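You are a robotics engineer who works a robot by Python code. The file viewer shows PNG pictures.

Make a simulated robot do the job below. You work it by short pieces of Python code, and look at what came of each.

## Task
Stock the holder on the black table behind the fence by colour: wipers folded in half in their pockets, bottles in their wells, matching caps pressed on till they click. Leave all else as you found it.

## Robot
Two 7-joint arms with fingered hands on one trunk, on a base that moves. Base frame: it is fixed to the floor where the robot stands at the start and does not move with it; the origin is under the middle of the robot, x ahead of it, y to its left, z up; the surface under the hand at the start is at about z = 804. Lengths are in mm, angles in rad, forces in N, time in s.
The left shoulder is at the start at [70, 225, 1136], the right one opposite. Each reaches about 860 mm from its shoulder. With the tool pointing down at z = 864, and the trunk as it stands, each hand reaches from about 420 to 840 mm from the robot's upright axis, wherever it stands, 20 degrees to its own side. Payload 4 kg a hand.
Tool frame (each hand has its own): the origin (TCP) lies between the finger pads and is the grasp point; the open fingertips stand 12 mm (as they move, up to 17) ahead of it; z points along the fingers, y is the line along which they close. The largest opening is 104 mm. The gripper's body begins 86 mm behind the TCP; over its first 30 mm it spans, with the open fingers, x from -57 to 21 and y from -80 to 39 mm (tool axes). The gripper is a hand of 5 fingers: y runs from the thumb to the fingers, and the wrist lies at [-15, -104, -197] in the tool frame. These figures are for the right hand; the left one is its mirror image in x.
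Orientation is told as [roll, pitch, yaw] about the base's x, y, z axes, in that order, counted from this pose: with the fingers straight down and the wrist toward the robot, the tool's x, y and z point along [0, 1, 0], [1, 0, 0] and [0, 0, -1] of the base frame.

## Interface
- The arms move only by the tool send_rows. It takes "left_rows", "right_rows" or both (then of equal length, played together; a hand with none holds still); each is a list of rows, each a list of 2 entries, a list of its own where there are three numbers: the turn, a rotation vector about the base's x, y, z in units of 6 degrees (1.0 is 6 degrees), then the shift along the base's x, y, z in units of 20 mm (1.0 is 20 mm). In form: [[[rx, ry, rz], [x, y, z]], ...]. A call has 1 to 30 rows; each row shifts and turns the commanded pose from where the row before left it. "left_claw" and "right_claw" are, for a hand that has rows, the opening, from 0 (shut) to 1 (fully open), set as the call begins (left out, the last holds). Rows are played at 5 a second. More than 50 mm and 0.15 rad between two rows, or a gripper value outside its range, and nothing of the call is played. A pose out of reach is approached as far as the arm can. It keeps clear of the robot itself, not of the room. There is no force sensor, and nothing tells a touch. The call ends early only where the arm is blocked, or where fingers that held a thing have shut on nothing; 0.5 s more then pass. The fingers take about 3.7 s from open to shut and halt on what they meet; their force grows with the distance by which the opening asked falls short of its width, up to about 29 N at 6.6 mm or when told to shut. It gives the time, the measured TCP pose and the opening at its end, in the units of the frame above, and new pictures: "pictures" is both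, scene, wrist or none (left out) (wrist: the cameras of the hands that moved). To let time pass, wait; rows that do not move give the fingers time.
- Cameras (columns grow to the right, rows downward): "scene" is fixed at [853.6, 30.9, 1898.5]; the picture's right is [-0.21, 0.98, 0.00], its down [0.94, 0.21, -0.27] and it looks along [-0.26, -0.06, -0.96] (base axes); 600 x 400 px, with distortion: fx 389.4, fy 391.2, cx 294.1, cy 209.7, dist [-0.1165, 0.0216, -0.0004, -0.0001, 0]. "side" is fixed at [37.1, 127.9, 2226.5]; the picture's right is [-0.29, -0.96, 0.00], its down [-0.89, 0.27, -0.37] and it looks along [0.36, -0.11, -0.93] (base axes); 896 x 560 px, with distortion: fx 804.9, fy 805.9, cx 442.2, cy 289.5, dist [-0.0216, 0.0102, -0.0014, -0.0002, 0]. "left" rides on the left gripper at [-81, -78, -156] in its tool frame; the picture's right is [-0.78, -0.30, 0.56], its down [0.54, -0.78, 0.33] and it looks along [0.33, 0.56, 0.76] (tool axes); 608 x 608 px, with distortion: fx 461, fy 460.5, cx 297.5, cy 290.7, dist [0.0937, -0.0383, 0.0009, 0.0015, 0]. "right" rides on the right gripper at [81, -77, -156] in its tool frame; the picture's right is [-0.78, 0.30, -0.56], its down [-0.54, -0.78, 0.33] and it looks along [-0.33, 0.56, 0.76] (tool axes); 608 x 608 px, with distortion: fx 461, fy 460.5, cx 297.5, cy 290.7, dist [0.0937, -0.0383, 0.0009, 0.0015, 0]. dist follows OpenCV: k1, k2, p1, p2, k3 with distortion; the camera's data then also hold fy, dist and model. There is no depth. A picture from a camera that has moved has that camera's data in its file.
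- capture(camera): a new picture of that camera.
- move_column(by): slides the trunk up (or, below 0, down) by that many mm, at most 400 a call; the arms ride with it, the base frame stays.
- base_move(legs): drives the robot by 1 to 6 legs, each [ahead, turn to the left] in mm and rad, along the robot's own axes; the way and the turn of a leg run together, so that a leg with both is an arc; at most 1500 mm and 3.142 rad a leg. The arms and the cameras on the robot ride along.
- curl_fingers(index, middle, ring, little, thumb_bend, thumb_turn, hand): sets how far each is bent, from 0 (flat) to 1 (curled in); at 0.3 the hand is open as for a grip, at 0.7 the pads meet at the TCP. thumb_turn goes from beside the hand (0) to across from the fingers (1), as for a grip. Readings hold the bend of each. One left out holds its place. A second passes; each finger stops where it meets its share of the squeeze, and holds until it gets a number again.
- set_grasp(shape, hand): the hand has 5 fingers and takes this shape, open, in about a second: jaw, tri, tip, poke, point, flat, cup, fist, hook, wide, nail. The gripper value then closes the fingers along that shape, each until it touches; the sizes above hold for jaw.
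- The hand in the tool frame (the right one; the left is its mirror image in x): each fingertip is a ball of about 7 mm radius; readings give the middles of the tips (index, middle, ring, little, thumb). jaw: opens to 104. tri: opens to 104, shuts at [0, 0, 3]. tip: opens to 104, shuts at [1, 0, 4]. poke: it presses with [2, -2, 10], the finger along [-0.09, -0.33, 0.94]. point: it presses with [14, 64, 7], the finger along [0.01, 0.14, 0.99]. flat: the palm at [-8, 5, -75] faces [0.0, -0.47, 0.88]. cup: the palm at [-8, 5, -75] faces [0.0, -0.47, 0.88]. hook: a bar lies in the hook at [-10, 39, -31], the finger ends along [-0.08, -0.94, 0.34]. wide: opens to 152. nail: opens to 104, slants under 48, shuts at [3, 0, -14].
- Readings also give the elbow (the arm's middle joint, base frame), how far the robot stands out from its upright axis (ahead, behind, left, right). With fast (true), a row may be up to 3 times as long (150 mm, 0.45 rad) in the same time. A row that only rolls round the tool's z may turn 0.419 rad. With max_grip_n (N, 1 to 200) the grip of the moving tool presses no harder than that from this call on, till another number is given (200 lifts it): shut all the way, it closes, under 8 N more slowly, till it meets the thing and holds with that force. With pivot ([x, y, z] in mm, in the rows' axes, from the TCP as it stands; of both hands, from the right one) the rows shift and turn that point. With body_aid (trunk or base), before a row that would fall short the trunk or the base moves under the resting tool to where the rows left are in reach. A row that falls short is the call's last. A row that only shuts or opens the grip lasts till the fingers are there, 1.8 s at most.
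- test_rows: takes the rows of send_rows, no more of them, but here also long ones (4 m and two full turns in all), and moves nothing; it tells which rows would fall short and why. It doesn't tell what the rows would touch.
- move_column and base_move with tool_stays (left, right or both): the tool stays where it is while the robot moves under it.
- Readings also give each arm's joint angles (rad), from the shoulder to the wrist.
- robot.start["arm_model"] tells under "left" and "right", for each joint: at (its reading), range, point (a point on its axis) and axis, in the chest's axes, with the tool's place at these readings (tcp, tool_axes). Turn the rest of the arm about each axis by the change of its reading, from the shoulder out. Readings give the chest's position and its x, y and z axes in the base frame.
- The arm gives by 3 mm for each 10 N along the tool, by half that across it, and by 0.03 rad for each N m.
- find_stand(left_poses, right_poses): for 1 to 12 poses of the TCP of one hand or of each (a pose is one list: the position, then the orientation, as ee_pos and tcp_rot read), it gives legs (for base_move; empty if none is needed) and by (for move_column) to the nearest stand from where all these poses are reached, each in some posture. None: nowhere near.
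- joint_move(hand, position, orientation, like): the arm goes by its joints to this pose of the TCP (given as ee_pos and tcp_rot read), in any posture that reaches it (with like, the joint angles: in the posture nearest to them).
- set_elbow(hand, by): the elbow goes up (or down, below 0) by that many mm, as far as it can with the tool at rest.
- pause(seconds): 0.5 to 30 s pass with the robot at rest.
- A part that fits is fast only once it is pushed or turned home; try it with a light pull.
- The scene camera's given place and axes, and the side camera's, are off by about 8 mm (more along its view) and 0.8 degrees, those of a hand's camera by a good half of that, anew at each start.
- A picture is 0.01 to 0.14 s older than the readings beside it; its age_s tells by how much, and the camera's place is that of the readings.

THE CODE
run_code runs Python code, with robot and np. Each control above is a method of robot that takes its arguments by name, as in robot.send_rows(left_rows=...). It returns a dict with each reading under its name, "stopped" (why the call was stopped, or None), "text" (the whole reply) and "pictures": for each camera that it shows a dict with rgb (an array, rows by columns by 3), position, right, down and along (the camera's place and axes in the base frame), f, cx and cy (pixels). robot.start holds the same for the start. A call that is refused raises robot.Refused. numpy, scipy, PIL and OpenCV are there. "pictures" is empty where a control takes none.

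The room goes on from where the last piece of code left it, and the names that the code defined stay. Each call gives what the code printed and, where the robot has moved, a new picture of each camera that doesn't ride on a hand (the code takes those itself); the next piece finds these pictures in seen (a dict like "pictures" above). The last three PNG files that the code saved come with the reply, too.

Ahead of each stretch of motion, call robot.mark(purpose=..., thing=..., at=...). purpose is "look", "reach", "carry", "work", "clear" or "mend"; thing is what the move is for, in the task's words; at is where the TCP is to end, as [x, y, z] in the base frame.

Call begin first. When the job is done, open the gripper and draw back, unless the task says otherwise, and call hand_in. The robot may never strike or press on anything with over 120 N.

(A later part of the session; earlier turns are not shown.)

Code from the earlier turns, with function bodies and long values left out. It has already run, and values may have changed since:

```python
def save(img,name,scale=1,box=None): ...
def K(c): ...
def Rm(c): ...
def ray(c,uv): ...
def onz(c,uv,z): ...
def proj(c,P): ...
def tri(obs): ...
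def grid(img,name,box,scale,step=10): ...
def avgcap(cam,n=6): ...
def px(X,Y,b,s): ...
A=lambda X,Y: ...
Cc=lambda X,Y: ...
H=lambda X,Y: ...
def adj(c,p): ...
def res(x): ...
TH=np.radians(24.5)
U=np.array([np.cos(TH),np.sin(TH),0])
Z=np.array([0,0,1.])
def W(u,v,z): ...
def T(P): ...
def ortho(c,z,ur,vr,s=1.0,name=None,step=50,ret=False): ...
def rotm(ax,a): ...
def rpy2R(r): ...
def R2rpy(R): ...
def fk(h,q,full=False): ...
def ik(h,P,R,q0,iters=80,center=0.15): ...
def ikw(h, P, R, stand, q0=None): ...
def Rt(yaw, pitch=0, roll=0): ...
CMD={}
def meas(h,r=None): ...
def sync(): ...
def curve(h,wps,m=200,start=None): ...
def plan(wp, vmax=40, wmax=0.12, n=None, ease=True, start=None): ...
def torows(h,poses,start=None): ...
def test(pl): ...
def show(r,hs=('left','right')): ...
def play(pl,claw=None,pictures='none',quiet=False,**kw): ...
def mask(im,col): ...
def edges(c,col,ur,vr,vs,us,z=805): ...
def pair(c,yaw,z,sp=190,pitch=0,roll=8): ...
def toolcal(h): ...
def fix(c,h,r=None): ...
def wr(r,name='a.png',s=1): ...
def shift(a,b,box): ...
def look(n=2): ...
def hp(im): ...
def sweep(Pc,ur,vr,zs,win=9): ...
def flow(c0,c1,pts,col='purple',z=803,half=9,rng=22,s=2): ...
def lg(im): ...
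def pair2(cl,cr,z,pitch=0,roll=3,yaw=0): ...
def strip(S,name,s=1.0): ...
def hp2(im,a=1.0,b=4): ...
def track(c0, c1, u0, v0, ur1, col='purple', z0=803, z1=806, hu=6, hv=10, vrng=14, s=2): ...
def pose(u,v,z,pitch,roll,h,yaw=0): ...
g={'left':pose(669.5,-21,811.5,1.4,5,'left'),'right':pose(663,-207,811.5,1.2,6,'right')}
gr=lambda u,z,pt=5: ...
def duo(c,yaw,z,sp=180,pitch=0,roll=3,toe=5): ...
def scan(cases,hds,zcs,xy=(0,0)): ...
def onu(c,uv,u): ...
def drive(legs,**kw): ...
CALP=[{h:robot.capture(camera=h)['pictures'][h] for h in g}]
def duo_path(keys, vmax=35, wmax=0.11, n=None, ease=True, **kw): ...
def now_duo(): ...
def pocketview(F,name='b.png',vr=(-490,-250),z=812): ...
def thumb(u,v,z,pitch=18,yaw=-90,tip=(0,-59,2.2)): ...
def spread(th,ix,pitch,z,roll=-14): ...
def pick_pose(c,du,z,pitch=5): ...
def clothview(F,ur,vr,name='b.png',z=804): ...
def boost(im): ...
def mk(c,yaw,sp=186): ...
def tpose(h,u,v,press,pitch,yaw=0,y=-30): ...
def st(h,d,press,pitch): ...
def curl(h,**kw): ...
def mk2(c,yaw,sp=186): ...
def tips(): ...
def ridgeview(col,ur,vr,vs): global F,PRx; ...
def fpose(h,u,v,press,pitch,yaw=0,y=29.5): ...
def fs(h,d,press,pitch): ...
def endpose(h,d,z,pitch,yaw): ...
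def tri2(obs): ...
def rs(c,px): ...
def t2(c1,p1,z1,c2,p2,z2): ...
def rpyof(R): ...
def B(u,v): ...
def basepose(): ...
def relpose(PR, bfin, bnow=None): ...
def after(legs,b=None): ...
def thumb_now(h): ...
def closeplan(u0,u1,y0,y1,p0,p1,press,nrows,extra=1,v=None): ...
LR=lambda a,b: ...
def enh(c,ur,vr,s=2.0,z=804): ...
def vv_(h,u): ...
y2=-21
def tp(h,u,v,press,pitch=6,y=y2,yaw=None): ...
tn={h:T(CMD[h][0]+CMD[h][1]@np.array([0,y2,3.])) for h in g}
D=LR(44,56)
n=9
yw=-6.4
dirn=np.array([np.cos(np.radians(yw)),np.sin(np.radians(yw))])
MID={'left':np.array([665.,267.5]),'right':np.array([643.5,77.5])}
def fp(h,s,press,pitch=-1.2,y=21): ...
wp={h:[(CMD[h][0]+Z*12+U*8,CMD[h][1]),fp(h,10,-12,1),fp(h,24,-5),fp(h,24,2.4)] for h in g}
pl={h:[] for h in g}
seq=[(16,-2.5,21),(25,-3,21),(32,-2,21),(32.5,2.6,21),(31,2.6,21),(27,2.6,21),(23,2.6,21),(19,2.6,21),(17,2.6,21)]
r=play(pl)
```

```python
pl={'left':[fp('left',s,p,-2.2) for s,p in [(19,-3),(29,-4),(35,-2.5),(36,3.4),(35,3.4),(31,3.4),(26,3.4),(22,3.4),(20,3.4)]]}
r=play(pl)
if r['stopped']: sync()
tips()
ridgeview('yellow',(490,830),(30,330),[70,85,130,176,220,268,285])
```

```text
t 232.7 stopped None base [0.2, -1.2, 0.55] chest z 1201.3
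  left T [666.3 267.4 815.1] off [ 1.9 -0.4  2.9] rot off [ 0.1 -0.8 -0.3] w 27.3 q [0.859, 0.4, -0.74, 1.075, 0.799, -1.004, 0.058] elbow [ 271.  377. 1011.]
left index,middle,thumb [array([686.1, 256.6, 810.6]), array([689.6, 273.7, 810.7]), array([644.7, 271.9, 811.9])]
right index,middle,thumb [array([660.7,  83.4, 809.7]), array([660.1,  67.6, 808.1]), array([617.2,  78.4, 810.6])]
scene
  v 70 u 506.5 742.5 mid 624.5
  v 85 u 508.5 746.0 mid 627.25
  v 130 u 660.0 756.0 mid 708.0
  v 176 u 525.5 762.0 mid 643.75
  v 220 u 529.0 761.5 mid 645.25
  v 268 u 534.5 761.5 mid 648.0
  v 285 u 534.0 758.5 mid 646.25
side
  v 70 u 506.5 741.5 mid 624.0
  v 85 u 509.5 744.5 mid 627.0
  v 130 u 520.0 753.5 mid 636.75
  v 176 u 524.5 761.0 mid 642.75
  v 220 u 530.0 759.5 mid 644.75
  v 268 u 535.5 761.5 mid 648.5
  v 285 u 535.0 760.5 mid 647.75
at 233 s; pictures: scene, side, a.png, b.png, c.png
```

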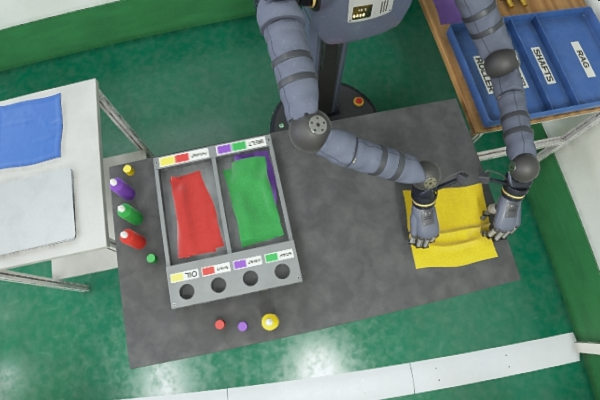

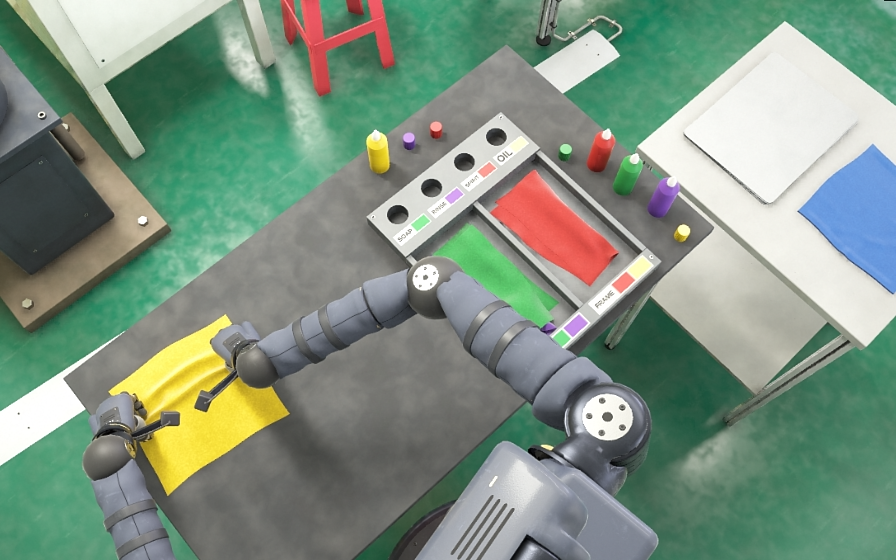

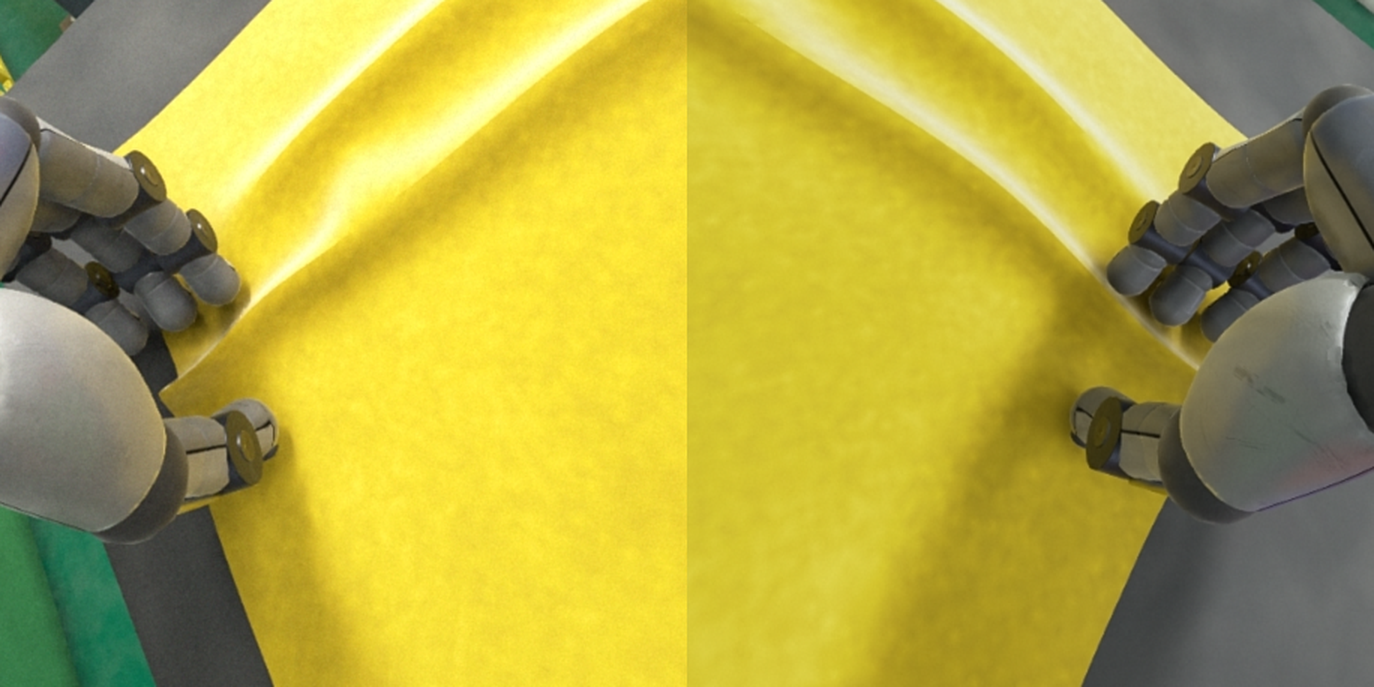

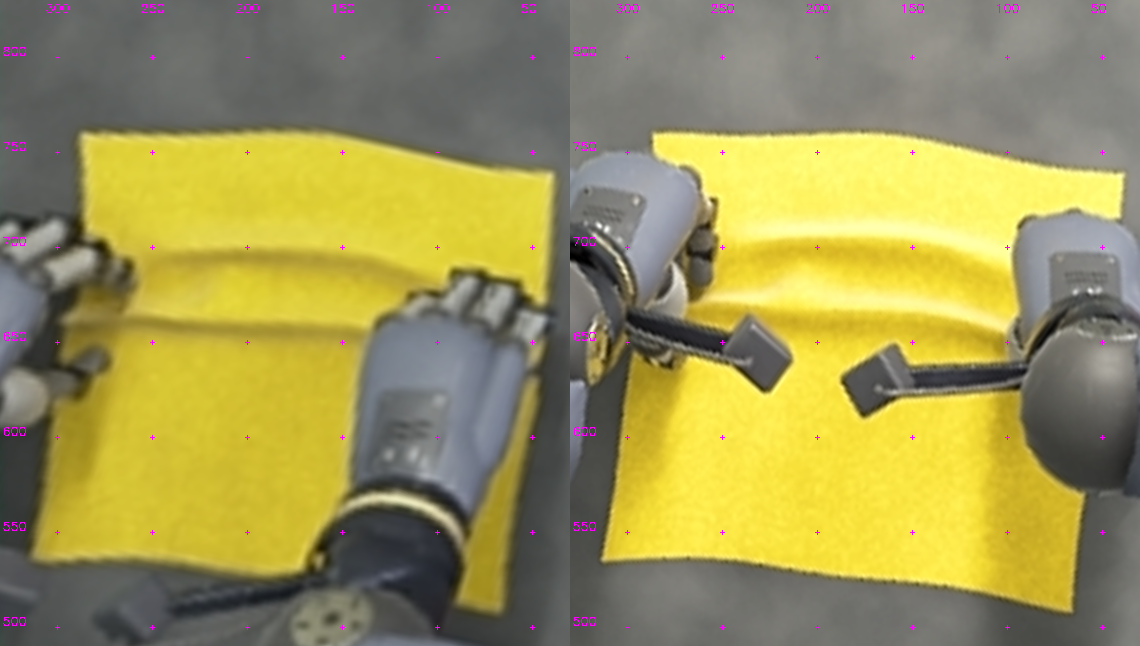

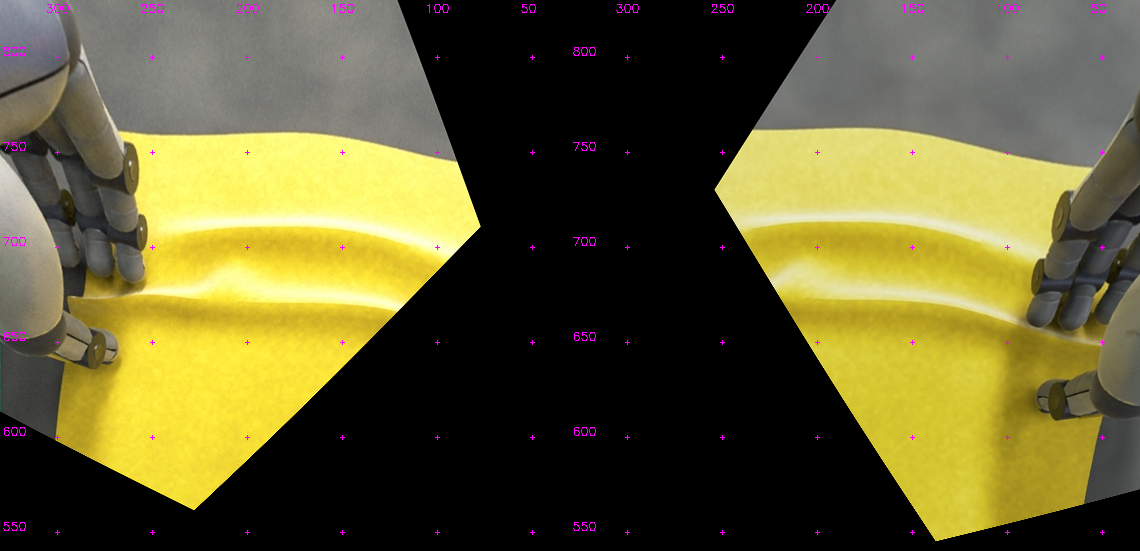

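```python
pl={h:[] for h in g}
ys=[18.2,15.4,12.6,9.8,7,7,7,7,7]
S={'left':[18,15,11,7,3,2,2,2,2],'right':[15,12,9,5,2,1,1,1,1]}
PI={'left':[-2,-1.6,-1,0,1,2,2,2,2],'right':[-1.2,-0.8,-0.2,0.6,1.5,2.5,2.5,2.5,2.5]}
for h in g:
    for y,s,p in zip(ys,S[h],PI[h]): pl[h].append(fp(h,s,3.0 if h=='left' else 2.5,p,y))
r=play(pl,{'left':0,'right':0},max_grip_n=9)
if r['stopped']: sync()
tips()
ridgeview('yellow',(490,830),(30,330),[70,85,130,176,220,268,285])
```

```text
t 234.9 stopped None base [0.2, -1.2, 0.55] chest z 1201.3
  left T [661.  267.5 814.6] off [ 1.1 -0.9  3.1] rot off [-0.1 -0.2 -0.1] w 0.0 q [0.803, 0.436, -0.728, 1.164, 0.768, -0.951, 0.094] elbow [ 255.  386. 1000.]
  right T [638.6  78.4 814.2] off [1.3 0.5 3.1] rot off [ 0.2 -0.   0.1] w 0.0 q [1.333, 0.168, -1.845, 1.244, 0.686, -1.065, 1.628] elbow [ 418. -212. 1119.]
left index,middle,thumb [array([664.5, 260.9, 809.5]), array([679.2, 274.6, 811.6]), array([653.5, 270.1, 809.8])]
right index,middle,thumb [array([645.4,  86.4, 810. ]), array([649.8,  67.2, 811.6]), array([633.7,  79.1, 809.7])]
scene
  v 70 u 506.0 734.5 mid 620.25
  v 85 u 510.5 736.5 mid 623.5
  v 130 u 653.5 745.0 mid 699.25
  v 176 u 523.5 753.0 mid 638.25
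  v 220 u 529.0 750.5 mid 639.75
  v 268 u 534.5 748.0 mid 641.25
  v 285 u 534.0 747.0 mid 640.5
side
  v 70 u 506.5 732.5 mid 619.5
  v 85 u 509.5 735.0 mid 622.25
  v 130 u 520.0 745.0 mid 632.5
  v 176 u 524.5 751.5 mid 638.0
  v 220 u 530.0 749.0 mid 639.5
  v 268 u 536.0 747.0 mid 641.5
  v 285 u 535.5 747.0 mid 641.25
at 235 s; pictures: scene, side, a.png, b.png, c.png
```

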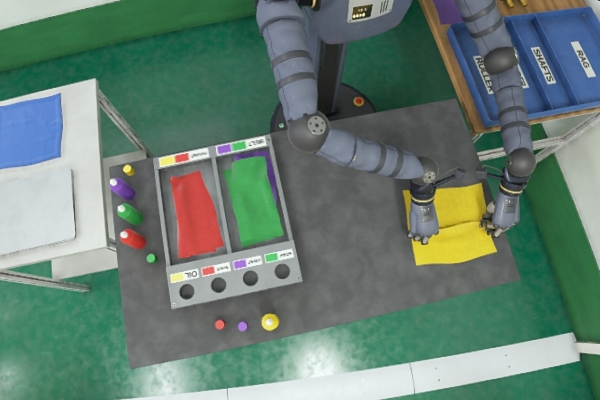

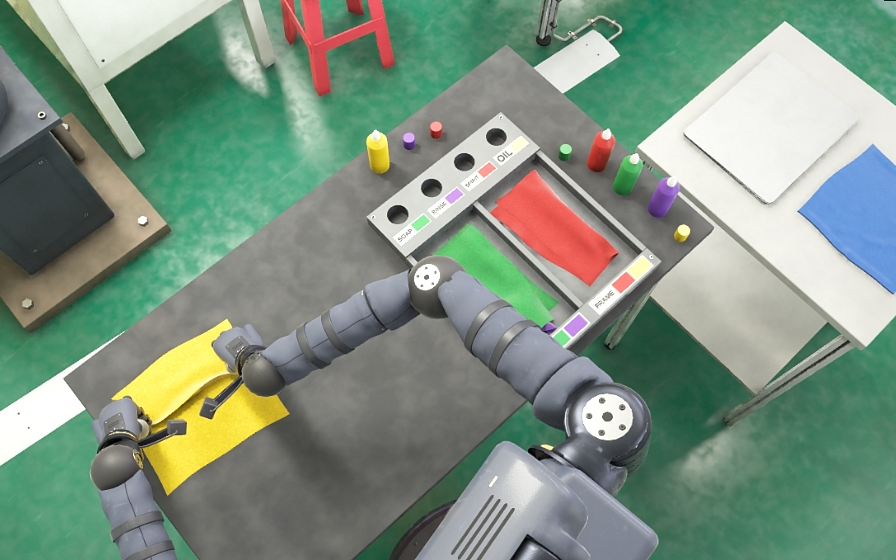

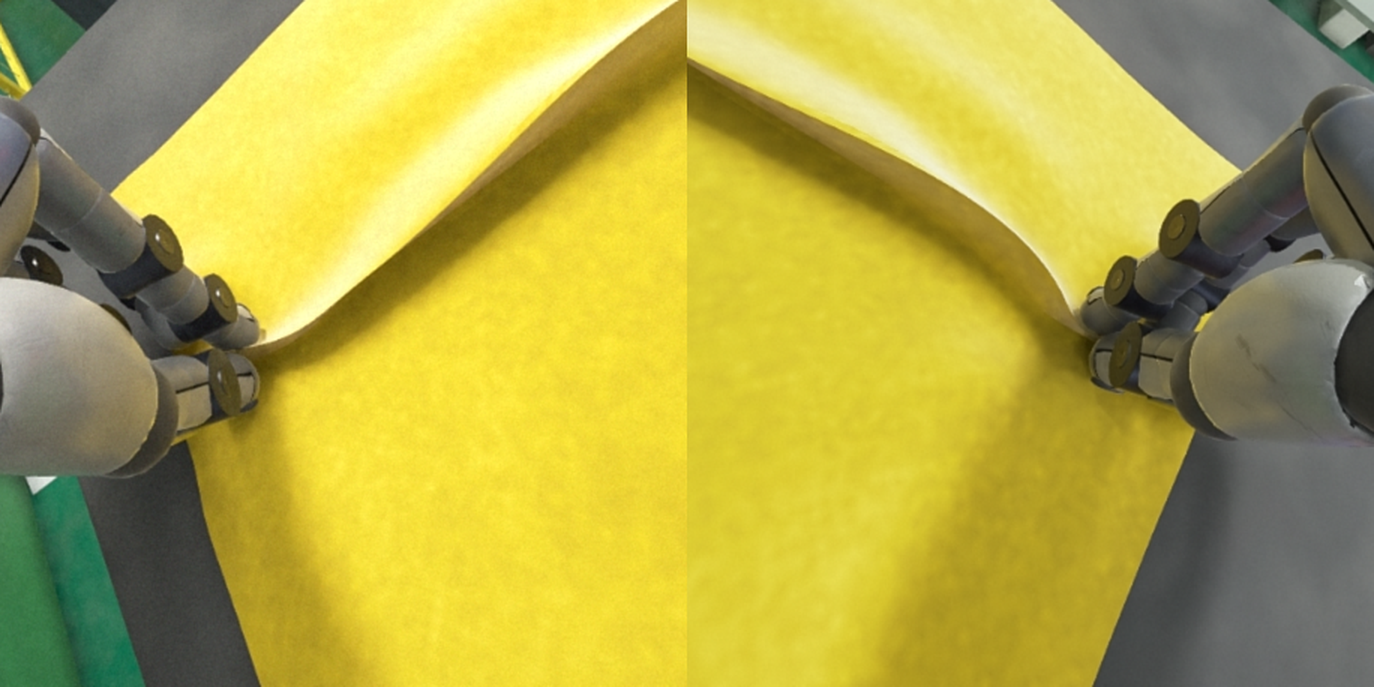

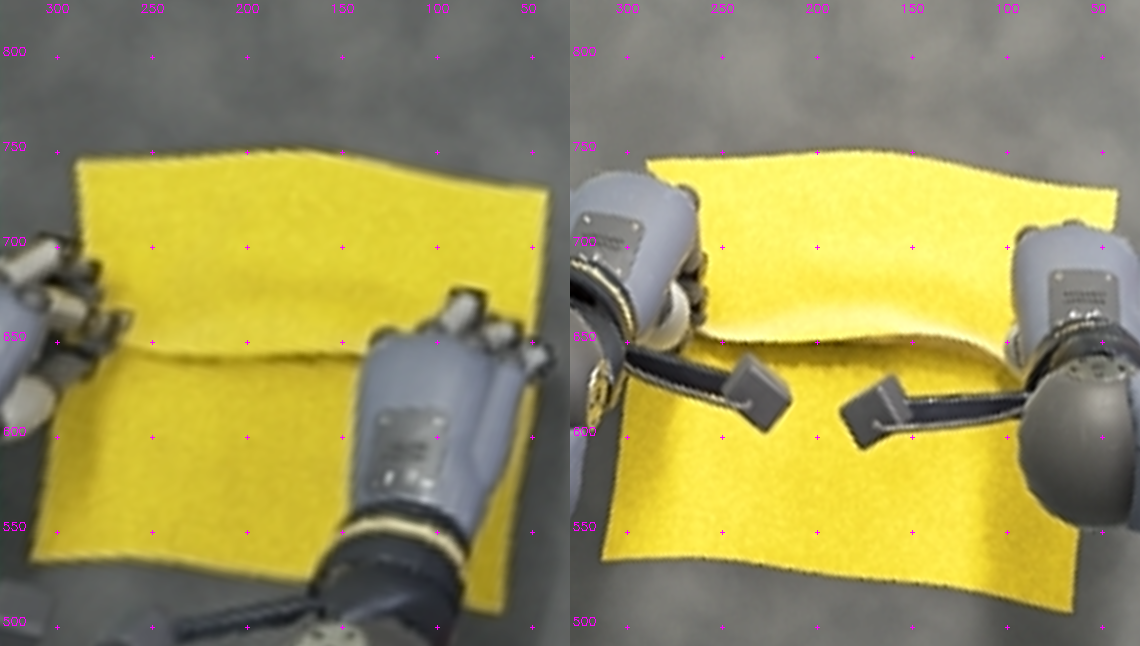

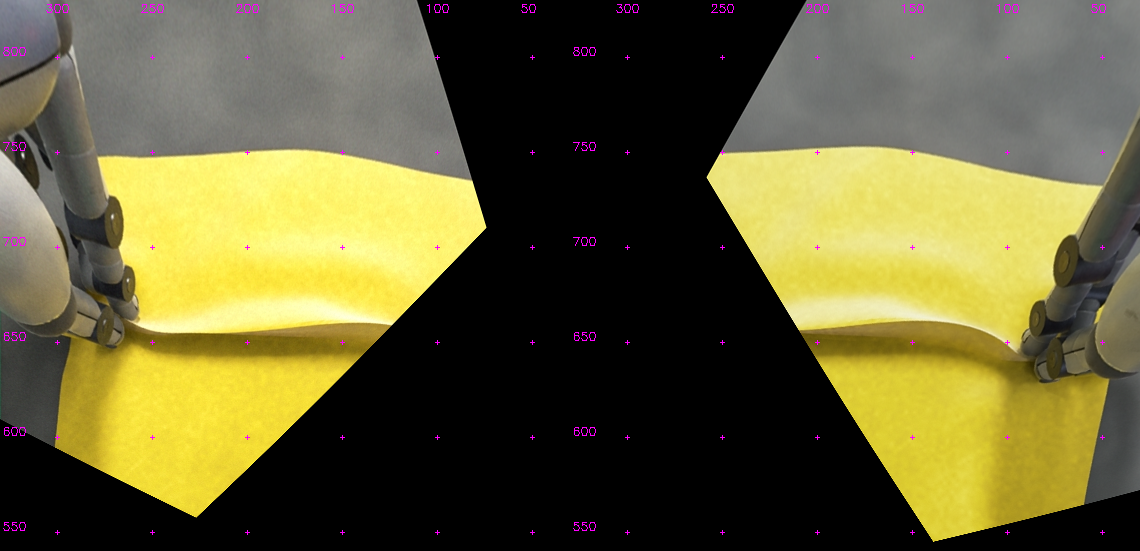

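```python
robot.mark(purpose='carry',thing='yellow wiper',at=[float(x) for x in W(660,267,862)])
wp={h:[(CMD[h][0]+Z*50-U*3,CMD[h][1])] for h in g}
pl=plan(wp,vmax=9)
r=play(pl,max_grip_n=12)
if r['stopped']: sync()
tips()
ridgeview('yellow',(490,830),(30,330),[70,85,130,176,220,268,285])
```

```text
t 237.0 stopped None base [0.2, -1.2, 0.55] chest z 1200.5
  left T [657.3 268.5 860.1] off [ 0.4  0.2 -1.4] rot off [-0.   0.2 -0.1] w 0.0 q [0.852, 0.483, -0.735, 1.274, 0.789, -1.061, 0.154] elbow [ 257.  400. 1015.]
  right T [634.3  78.8 860. ] off [-0.1  0.8 -1.1] rot off [0.1 0.2 0.1] w 0.0 q [1.417, 0.204, -1.815, 1.349, 0.754, -1.143, 1.607] elbow [ 423. -224. 1146.]
left index,middle,thumb [array([663.4, 260.8, 855.2]), array([673.2, 275.8, 856.6]), array([654.7, 271.4, 856.9])]
right index,middle,thumb [array([640.9,  82.8, 855.6]), array([645.2,  68. , 857.9]), array([632.5,  76.4, 857. ])]
scene
  v 70 u 519.0 713.0 mid 616.0
  v 85 u 522.0 714.0 mid 618.0
  v 130 u 646.0 724.0 mid 685.0
  v 176 u 536.0 731.0 mid 633.5
  v 220 u 544.0 730.0 mid 637.0
  v 268 u 550.5 727.5 mid 639.0
  v 285 u 550.5 726.5 mid 638.5
side
  v 70 u 519.5 572.5 mid 546.0
  v 85 u 523.0 586.0 mid 554.5
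  v 130 u 533.5 722.5 mid 628.0
  v 176 u 539.0 730.0 mid 634.5
  v 220 u 546.0 728.5 mid 637.25
  v 268 u 552.0 724.0 mid 638.0
  v 285 u 552.0 665.5 mid 608.75
at 237 s; pictures: scene, side, a.png, b.png, c.png
```

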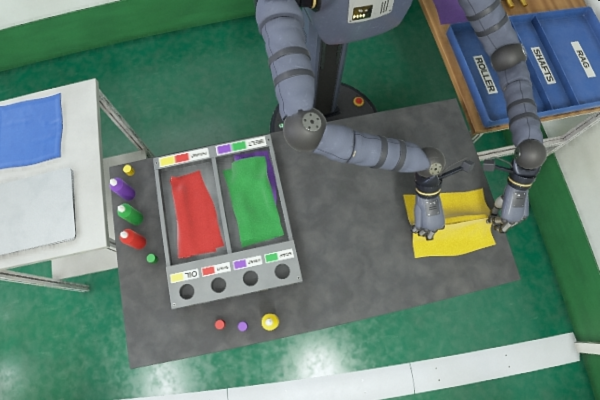

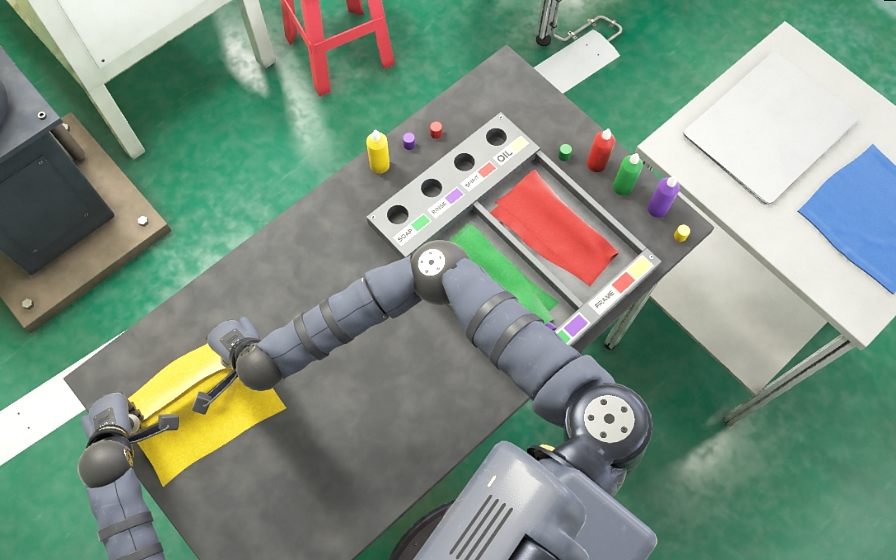

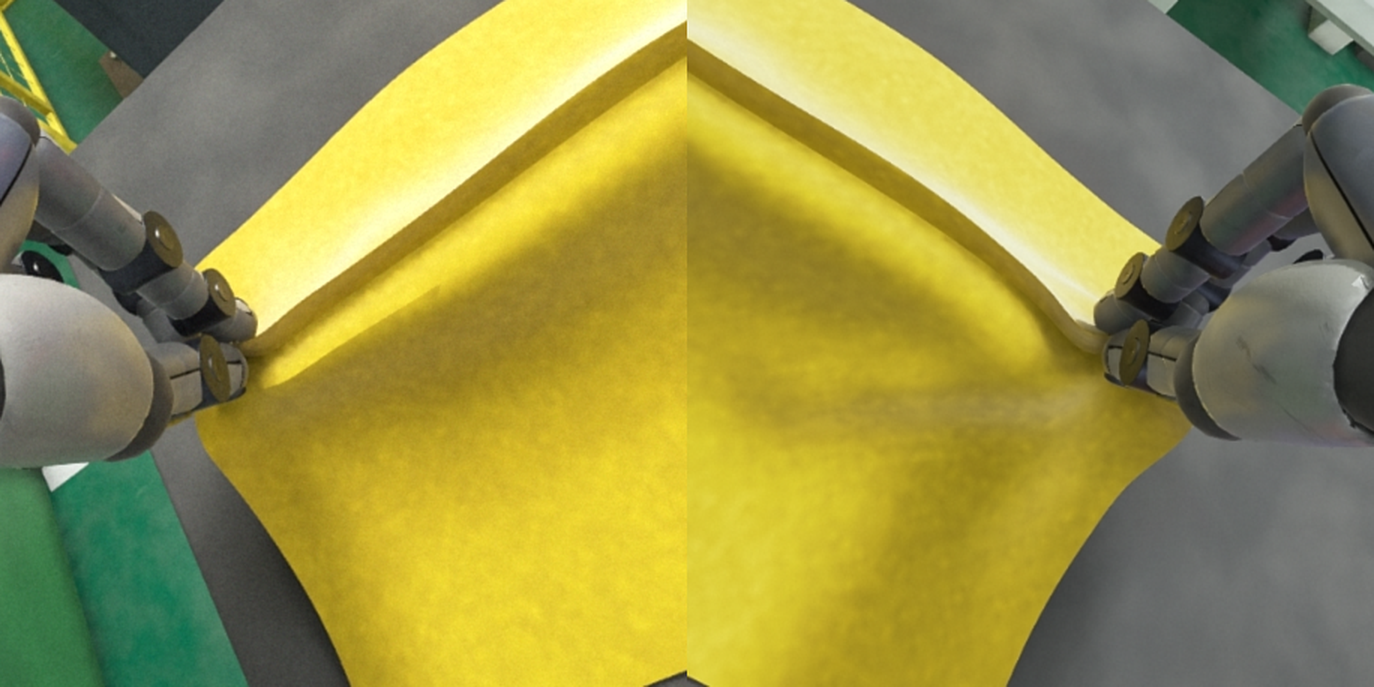

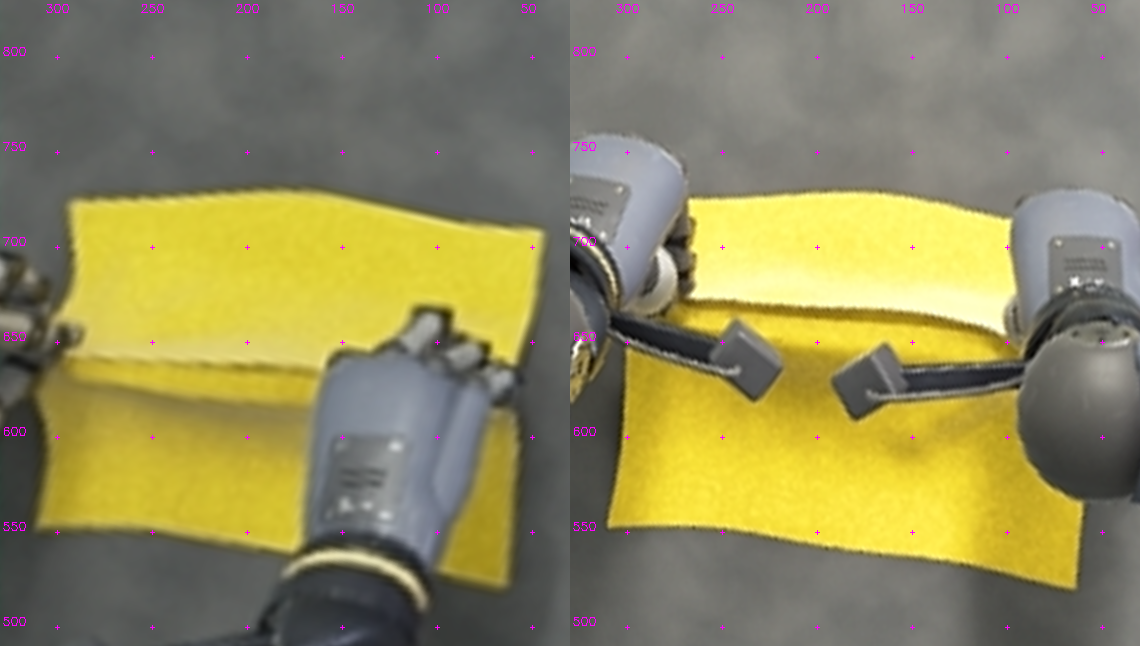

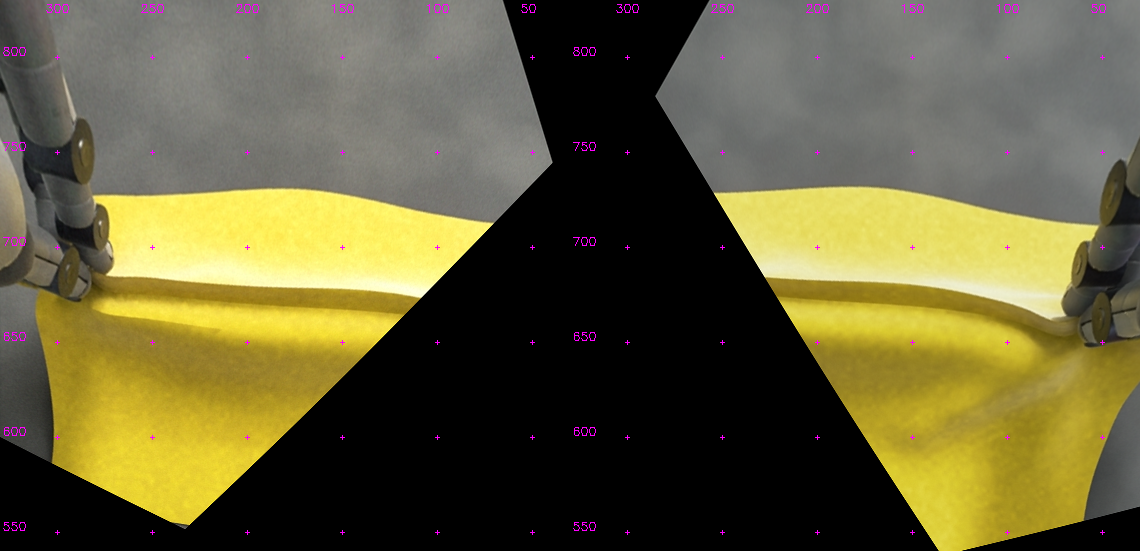

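```python
c=now_duo(); spy=float(np.linalg.norm((CMD['left'][0]-CMD['right'][0])[:2])); print(c,spy); spy=191
robot.mark(purpose='carry',thing='yellow wiper',at=[float(x) for x in W(541,-528,840)])
k1=duo((c[0]-6,c[1]),-7.5,915,sp=spy,pitch=4); k2=duo((655,175),-12,992,sp=spy,pitch=8)
pl=plan({h:[k1[h],k2[h]] for h in g},vmax=20)
_=test(pl)
r=play(pl)
if r['stopped']: sync()
else:
    r=drive([[0,float(TH+np.radians(-65)-basepose()[2])]])
c=now_duo(); print(c)
PRx={h:fix(robot.capture(camera=h)['pictures'][h],h) for h in g}
save(np.hstack([PRx['left']['rgb'],PRx['right']['rgb']]),'a.png',1.1)
pl=duo_path([(c[0],c[1],c[2],c[3],8),(432,-618,-89,988,11),(446,-632,-90,968,12)],vmax=22,sp=spy)
pl2=duo_path([(446,-632,-90,968,12),(446,-615,-90,940,12),(446,-628,-90,911,12),(446,-575,-90,868,14),(446,-528,-90,840,15)],vmax=22,sp=spy)
_=test({h:pl[h]+pl2[h] for h in g})
```

```text
(np.float64(645.6577694756012), np.float64(173.12726915730275), np.float64(-6.766017892331917), np.float64(861.3171640109713)) 191.6960567421711
every row is in reach
left fingertips at the last pose, as now bent (base frame): [[511.0, 519.0, 987.0], [515.0, 537.0, 989.0], [503.0, 552.0, 990.0], [502.0, 567.0, 1002.0], [499.0, 526.0, 987.0]]
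right fingertips at the last pose, as now bent (base frame): [[550.0, 344.0, 987.0], [558.0, 331.0, 990.0], [553.0, 312.0, 990.0], [557.0, 298.0, 1002.0], [543.0, 335.0, 987.0]]
t 239.2 stopped None base [0.2, -1.2, 0.55] chest z 1201.0
  left T [675.1 269.2 990.5] off [ 0.3  0.8 -1.5] rot off [ 0.  -0.1 -0.2] w 0.0 q [1.012, 0.515, -0.663, 1.353, 0.913, -1.192, 0.058] elbow [ 280.  413. 1059.]
  right T [635.4  82.7 990.6] off [ 0.2  1.1 -1.4] rot off [-0.3  0.1  0.1] w 0.0 q [1.618, 0.204, -1.724, 1.477, 0.84, -1.398, 1.646] elbow [ 427. -222. 1213.]
t 243.5 stopped None base [1.5, -2.0, -0.707] chest z 1201.0
  left T [ 463.  -560.   990.3] off [0. 0. 0.] rot off [0. 0. 0.] w 0.0 q [1.011, 0.515, -0.661, 1.354, 0.913, -1.192, 0.059] elbow [ 480. -138. 1059.]
  right T [ 273.  -579.5  990.8] off [0. 0. 0.] rot off [0. 0. 0.] w 0.0 q [1.616, 0.204, -1.723, 1.478, 0.838, -1.4, 1.646] elbow [ -80. -475. 1213.]
(np.float64(367.96335897180876), np.float64(-569.7406418311615), np.float64(-84.14854146572326), np.float64(990.55))
every row is in reach
left fingertips at the last pose, as now bent (base frame): [[708.0, -264.0, 837.0], [727.0, -265.0, 841.0], [738.0, -250.0, 841.0], [753.0, -244.0, 852.0], [715.0, -252.0, 837.0]]
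right fingertips at the last pose, as now bent (base frame): [[545.0, -341.0, 838.0], [534.0, -350.0, 841.0], [514.0, -350.0, 840.0], [501.0, -355.0, 852.0], [535.0, -334.0, 837.0]]
at 245 s; pictures: scene, side, a.png
```

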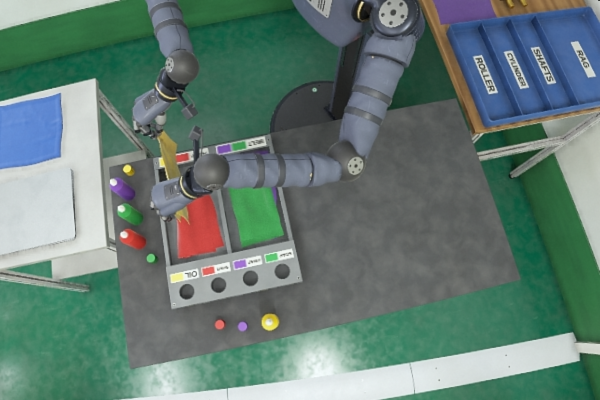

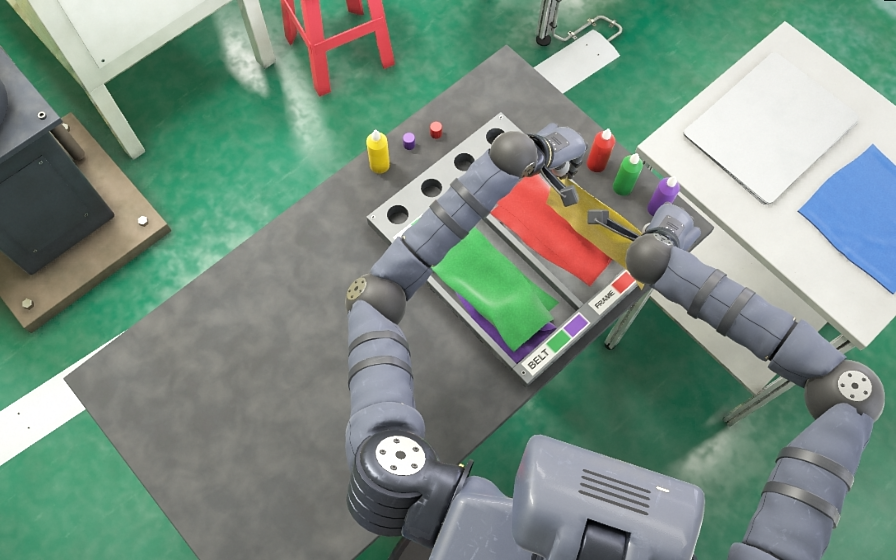

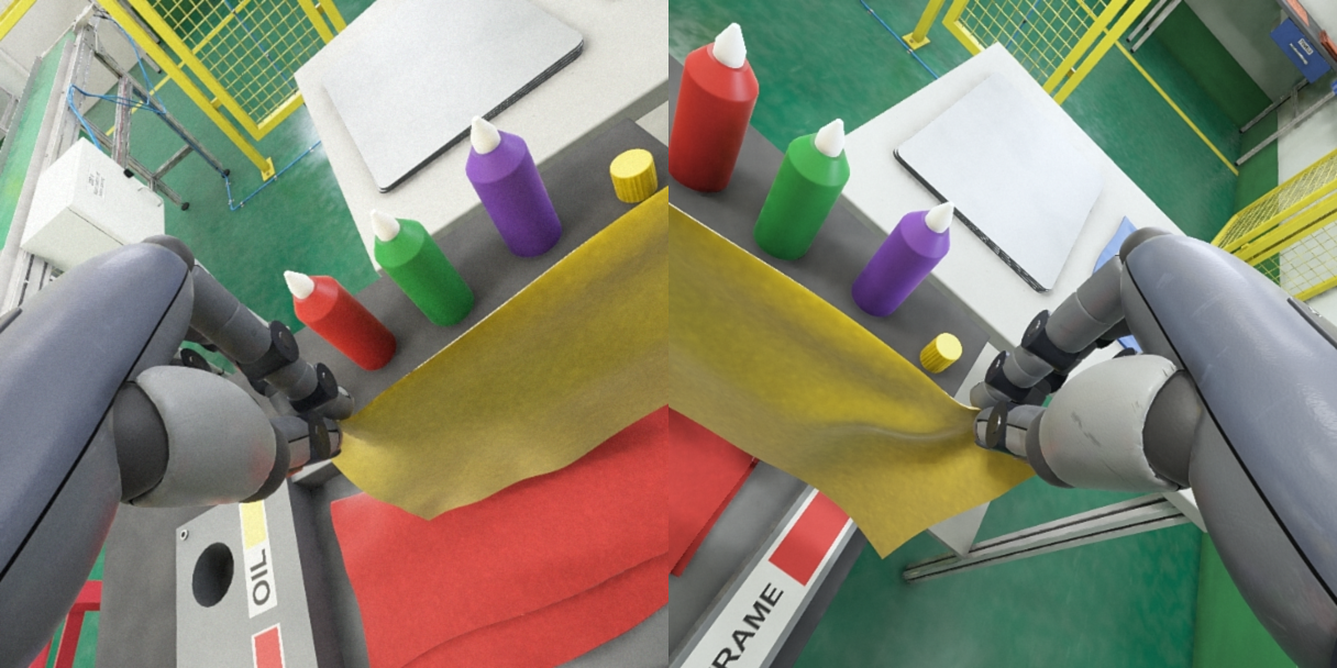

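```python
CALP.append(PRx)
pl=duo_path([(c[0],c[1],c[2],c[3],8),(430,-608,-89,988,11),(445,-620,-90,972,12)],vmax=22,sp=spy)
r=play(pl)
PRx={h:fix(robot.capture(camera=h)['pictures'][h],h) for h in g}
save(np.hstack([PRx['left']['rgb'],PRx['right']['rgb']]),'a.png',1.1)
F=look(2); pocketview(F,vr=(-720,-480),z=830)
save(np.hstack([ortho(PRx[h],830,(270,620),(-700,-480),2.2) for h in g]),'c.png')
```

```text
t 247.3 stopped None base [1.5, -2.0, -0.707] chest z 1202.3
  left T [ 541.1 -619.3  972.4] off [0.6 0.7 0.4] rot off [0.3 0.  0.4] w 0.0 q [1.196, 0.354, -0.6, 0.693, 1.119, -1.004, -0.524] elbow [ 454. -196. 1103.]
  right T [ 350.3 -619.9  972.6] off [0.8 0.1 0.6] rot off [ 0.  -0.1  0. ] w 0.0 q [1.475, -0.098, -1.614, 0.944, 0.656, -1.351, 1.538] elbow [   9. -431. 1170.]
at 248 s; pictures: scene, side, a.png, b.png, c.png
```

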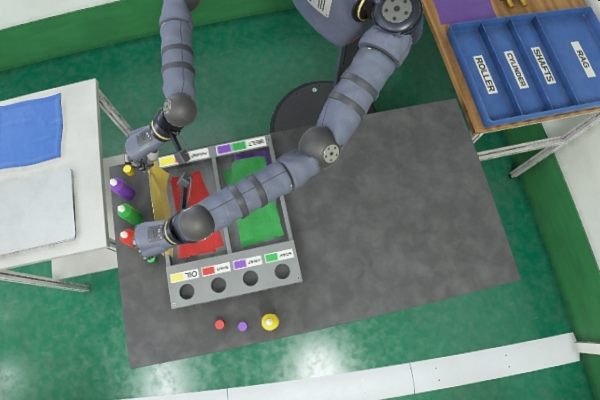

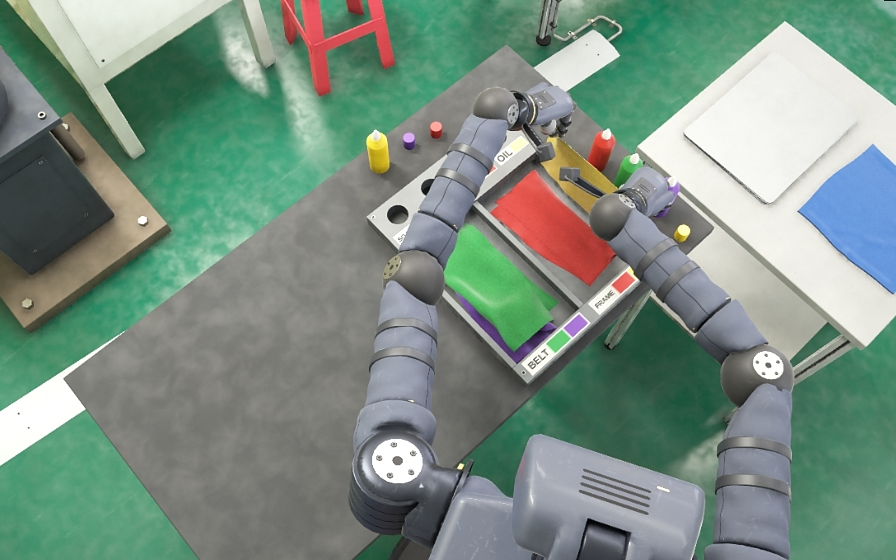

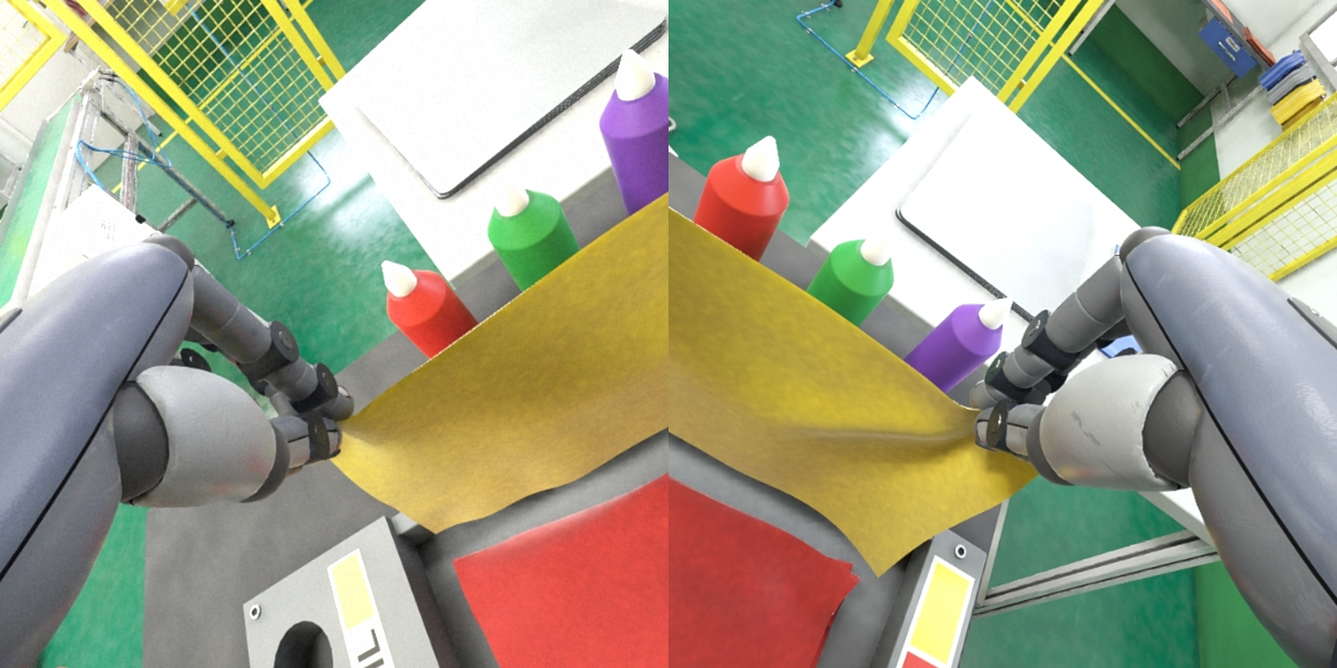

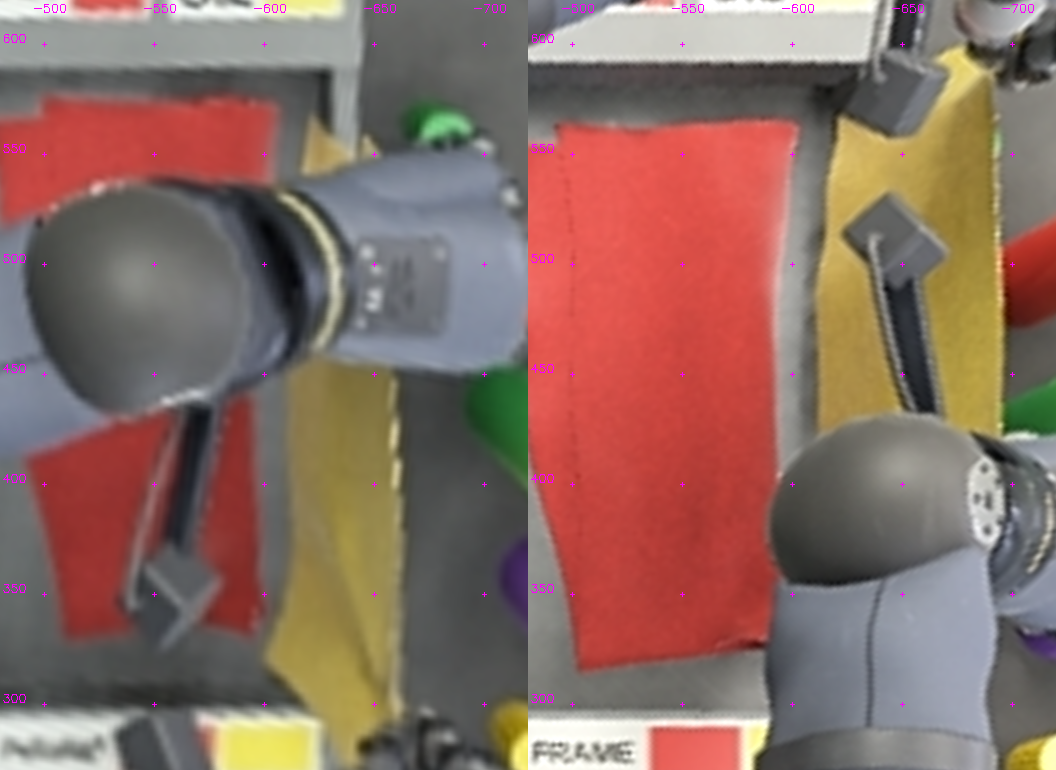

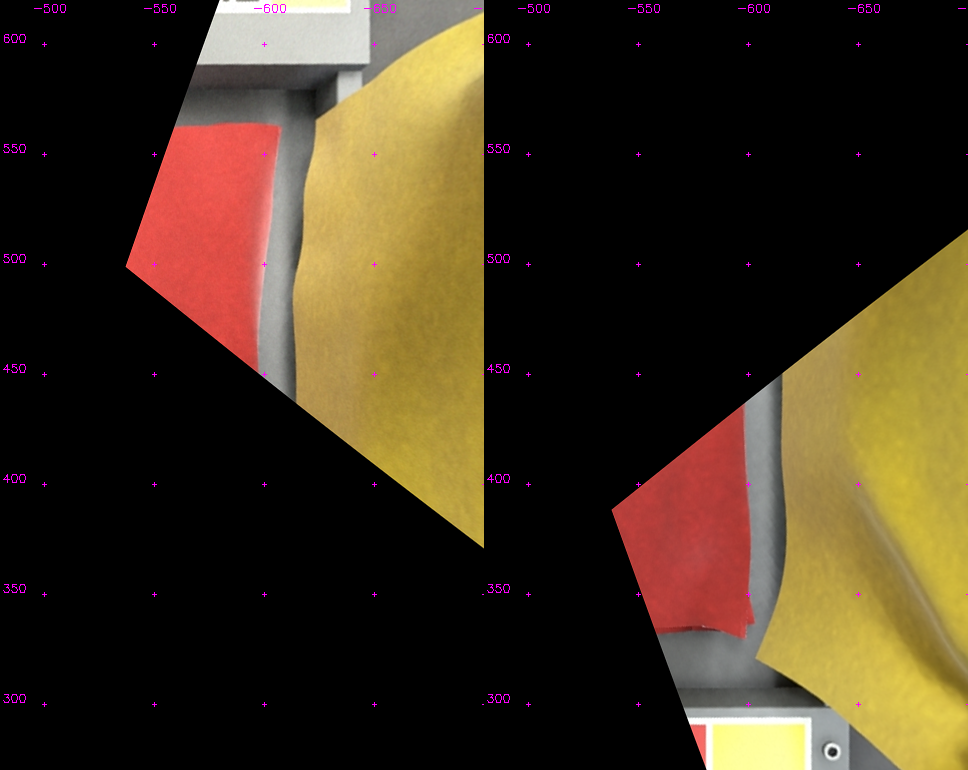

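```python
CALP.append(PRx)
pl=duo_path([(445,-620,-90,972,12),(445,-628,-90,956,12),(445,-626,-90,946,12),(445,-612,-90,941,12),(445,-598,-90,934,12)],vmax=9,sp=spy)
print(len(pl['left']))
r=play(pl)
PRx={h:fix(robot.capture(camera=h)['pictures'][h],h) for h in g}
save(np.hstack([PRx['left']['rgb'],PRx['right']['rgb']]),'a.png',1.1)
F=look(2); pocketview(F,vr=(-720,-480),z=812)
```

```text
9
t 249.9 stopped None base [1.5, -2.0, -0.707] chest z 1201.1
  left T [ 541.3 -597.2  933.8] off [ 0.8  0.8 -0.2] rot off [-0.  -0.1  0.1] w 0.0 q [1.07, 0.412, -0.579, 0.827, 1.122, -0.976, -0.511] elbow [ 461. -170. 1069.]
  right T [ 350.  -597.6  934.6] off [0.5 0.4 0.6] rot off [-0.  -0.2  0. ] w 0.0 q [1.389, -0.096, -1.604, 1.002, 0.562, -1.381, 1.599] elbow [   7. -428. 1142.]
at 250 s; pictures: scene, side, a.png, b.png
```

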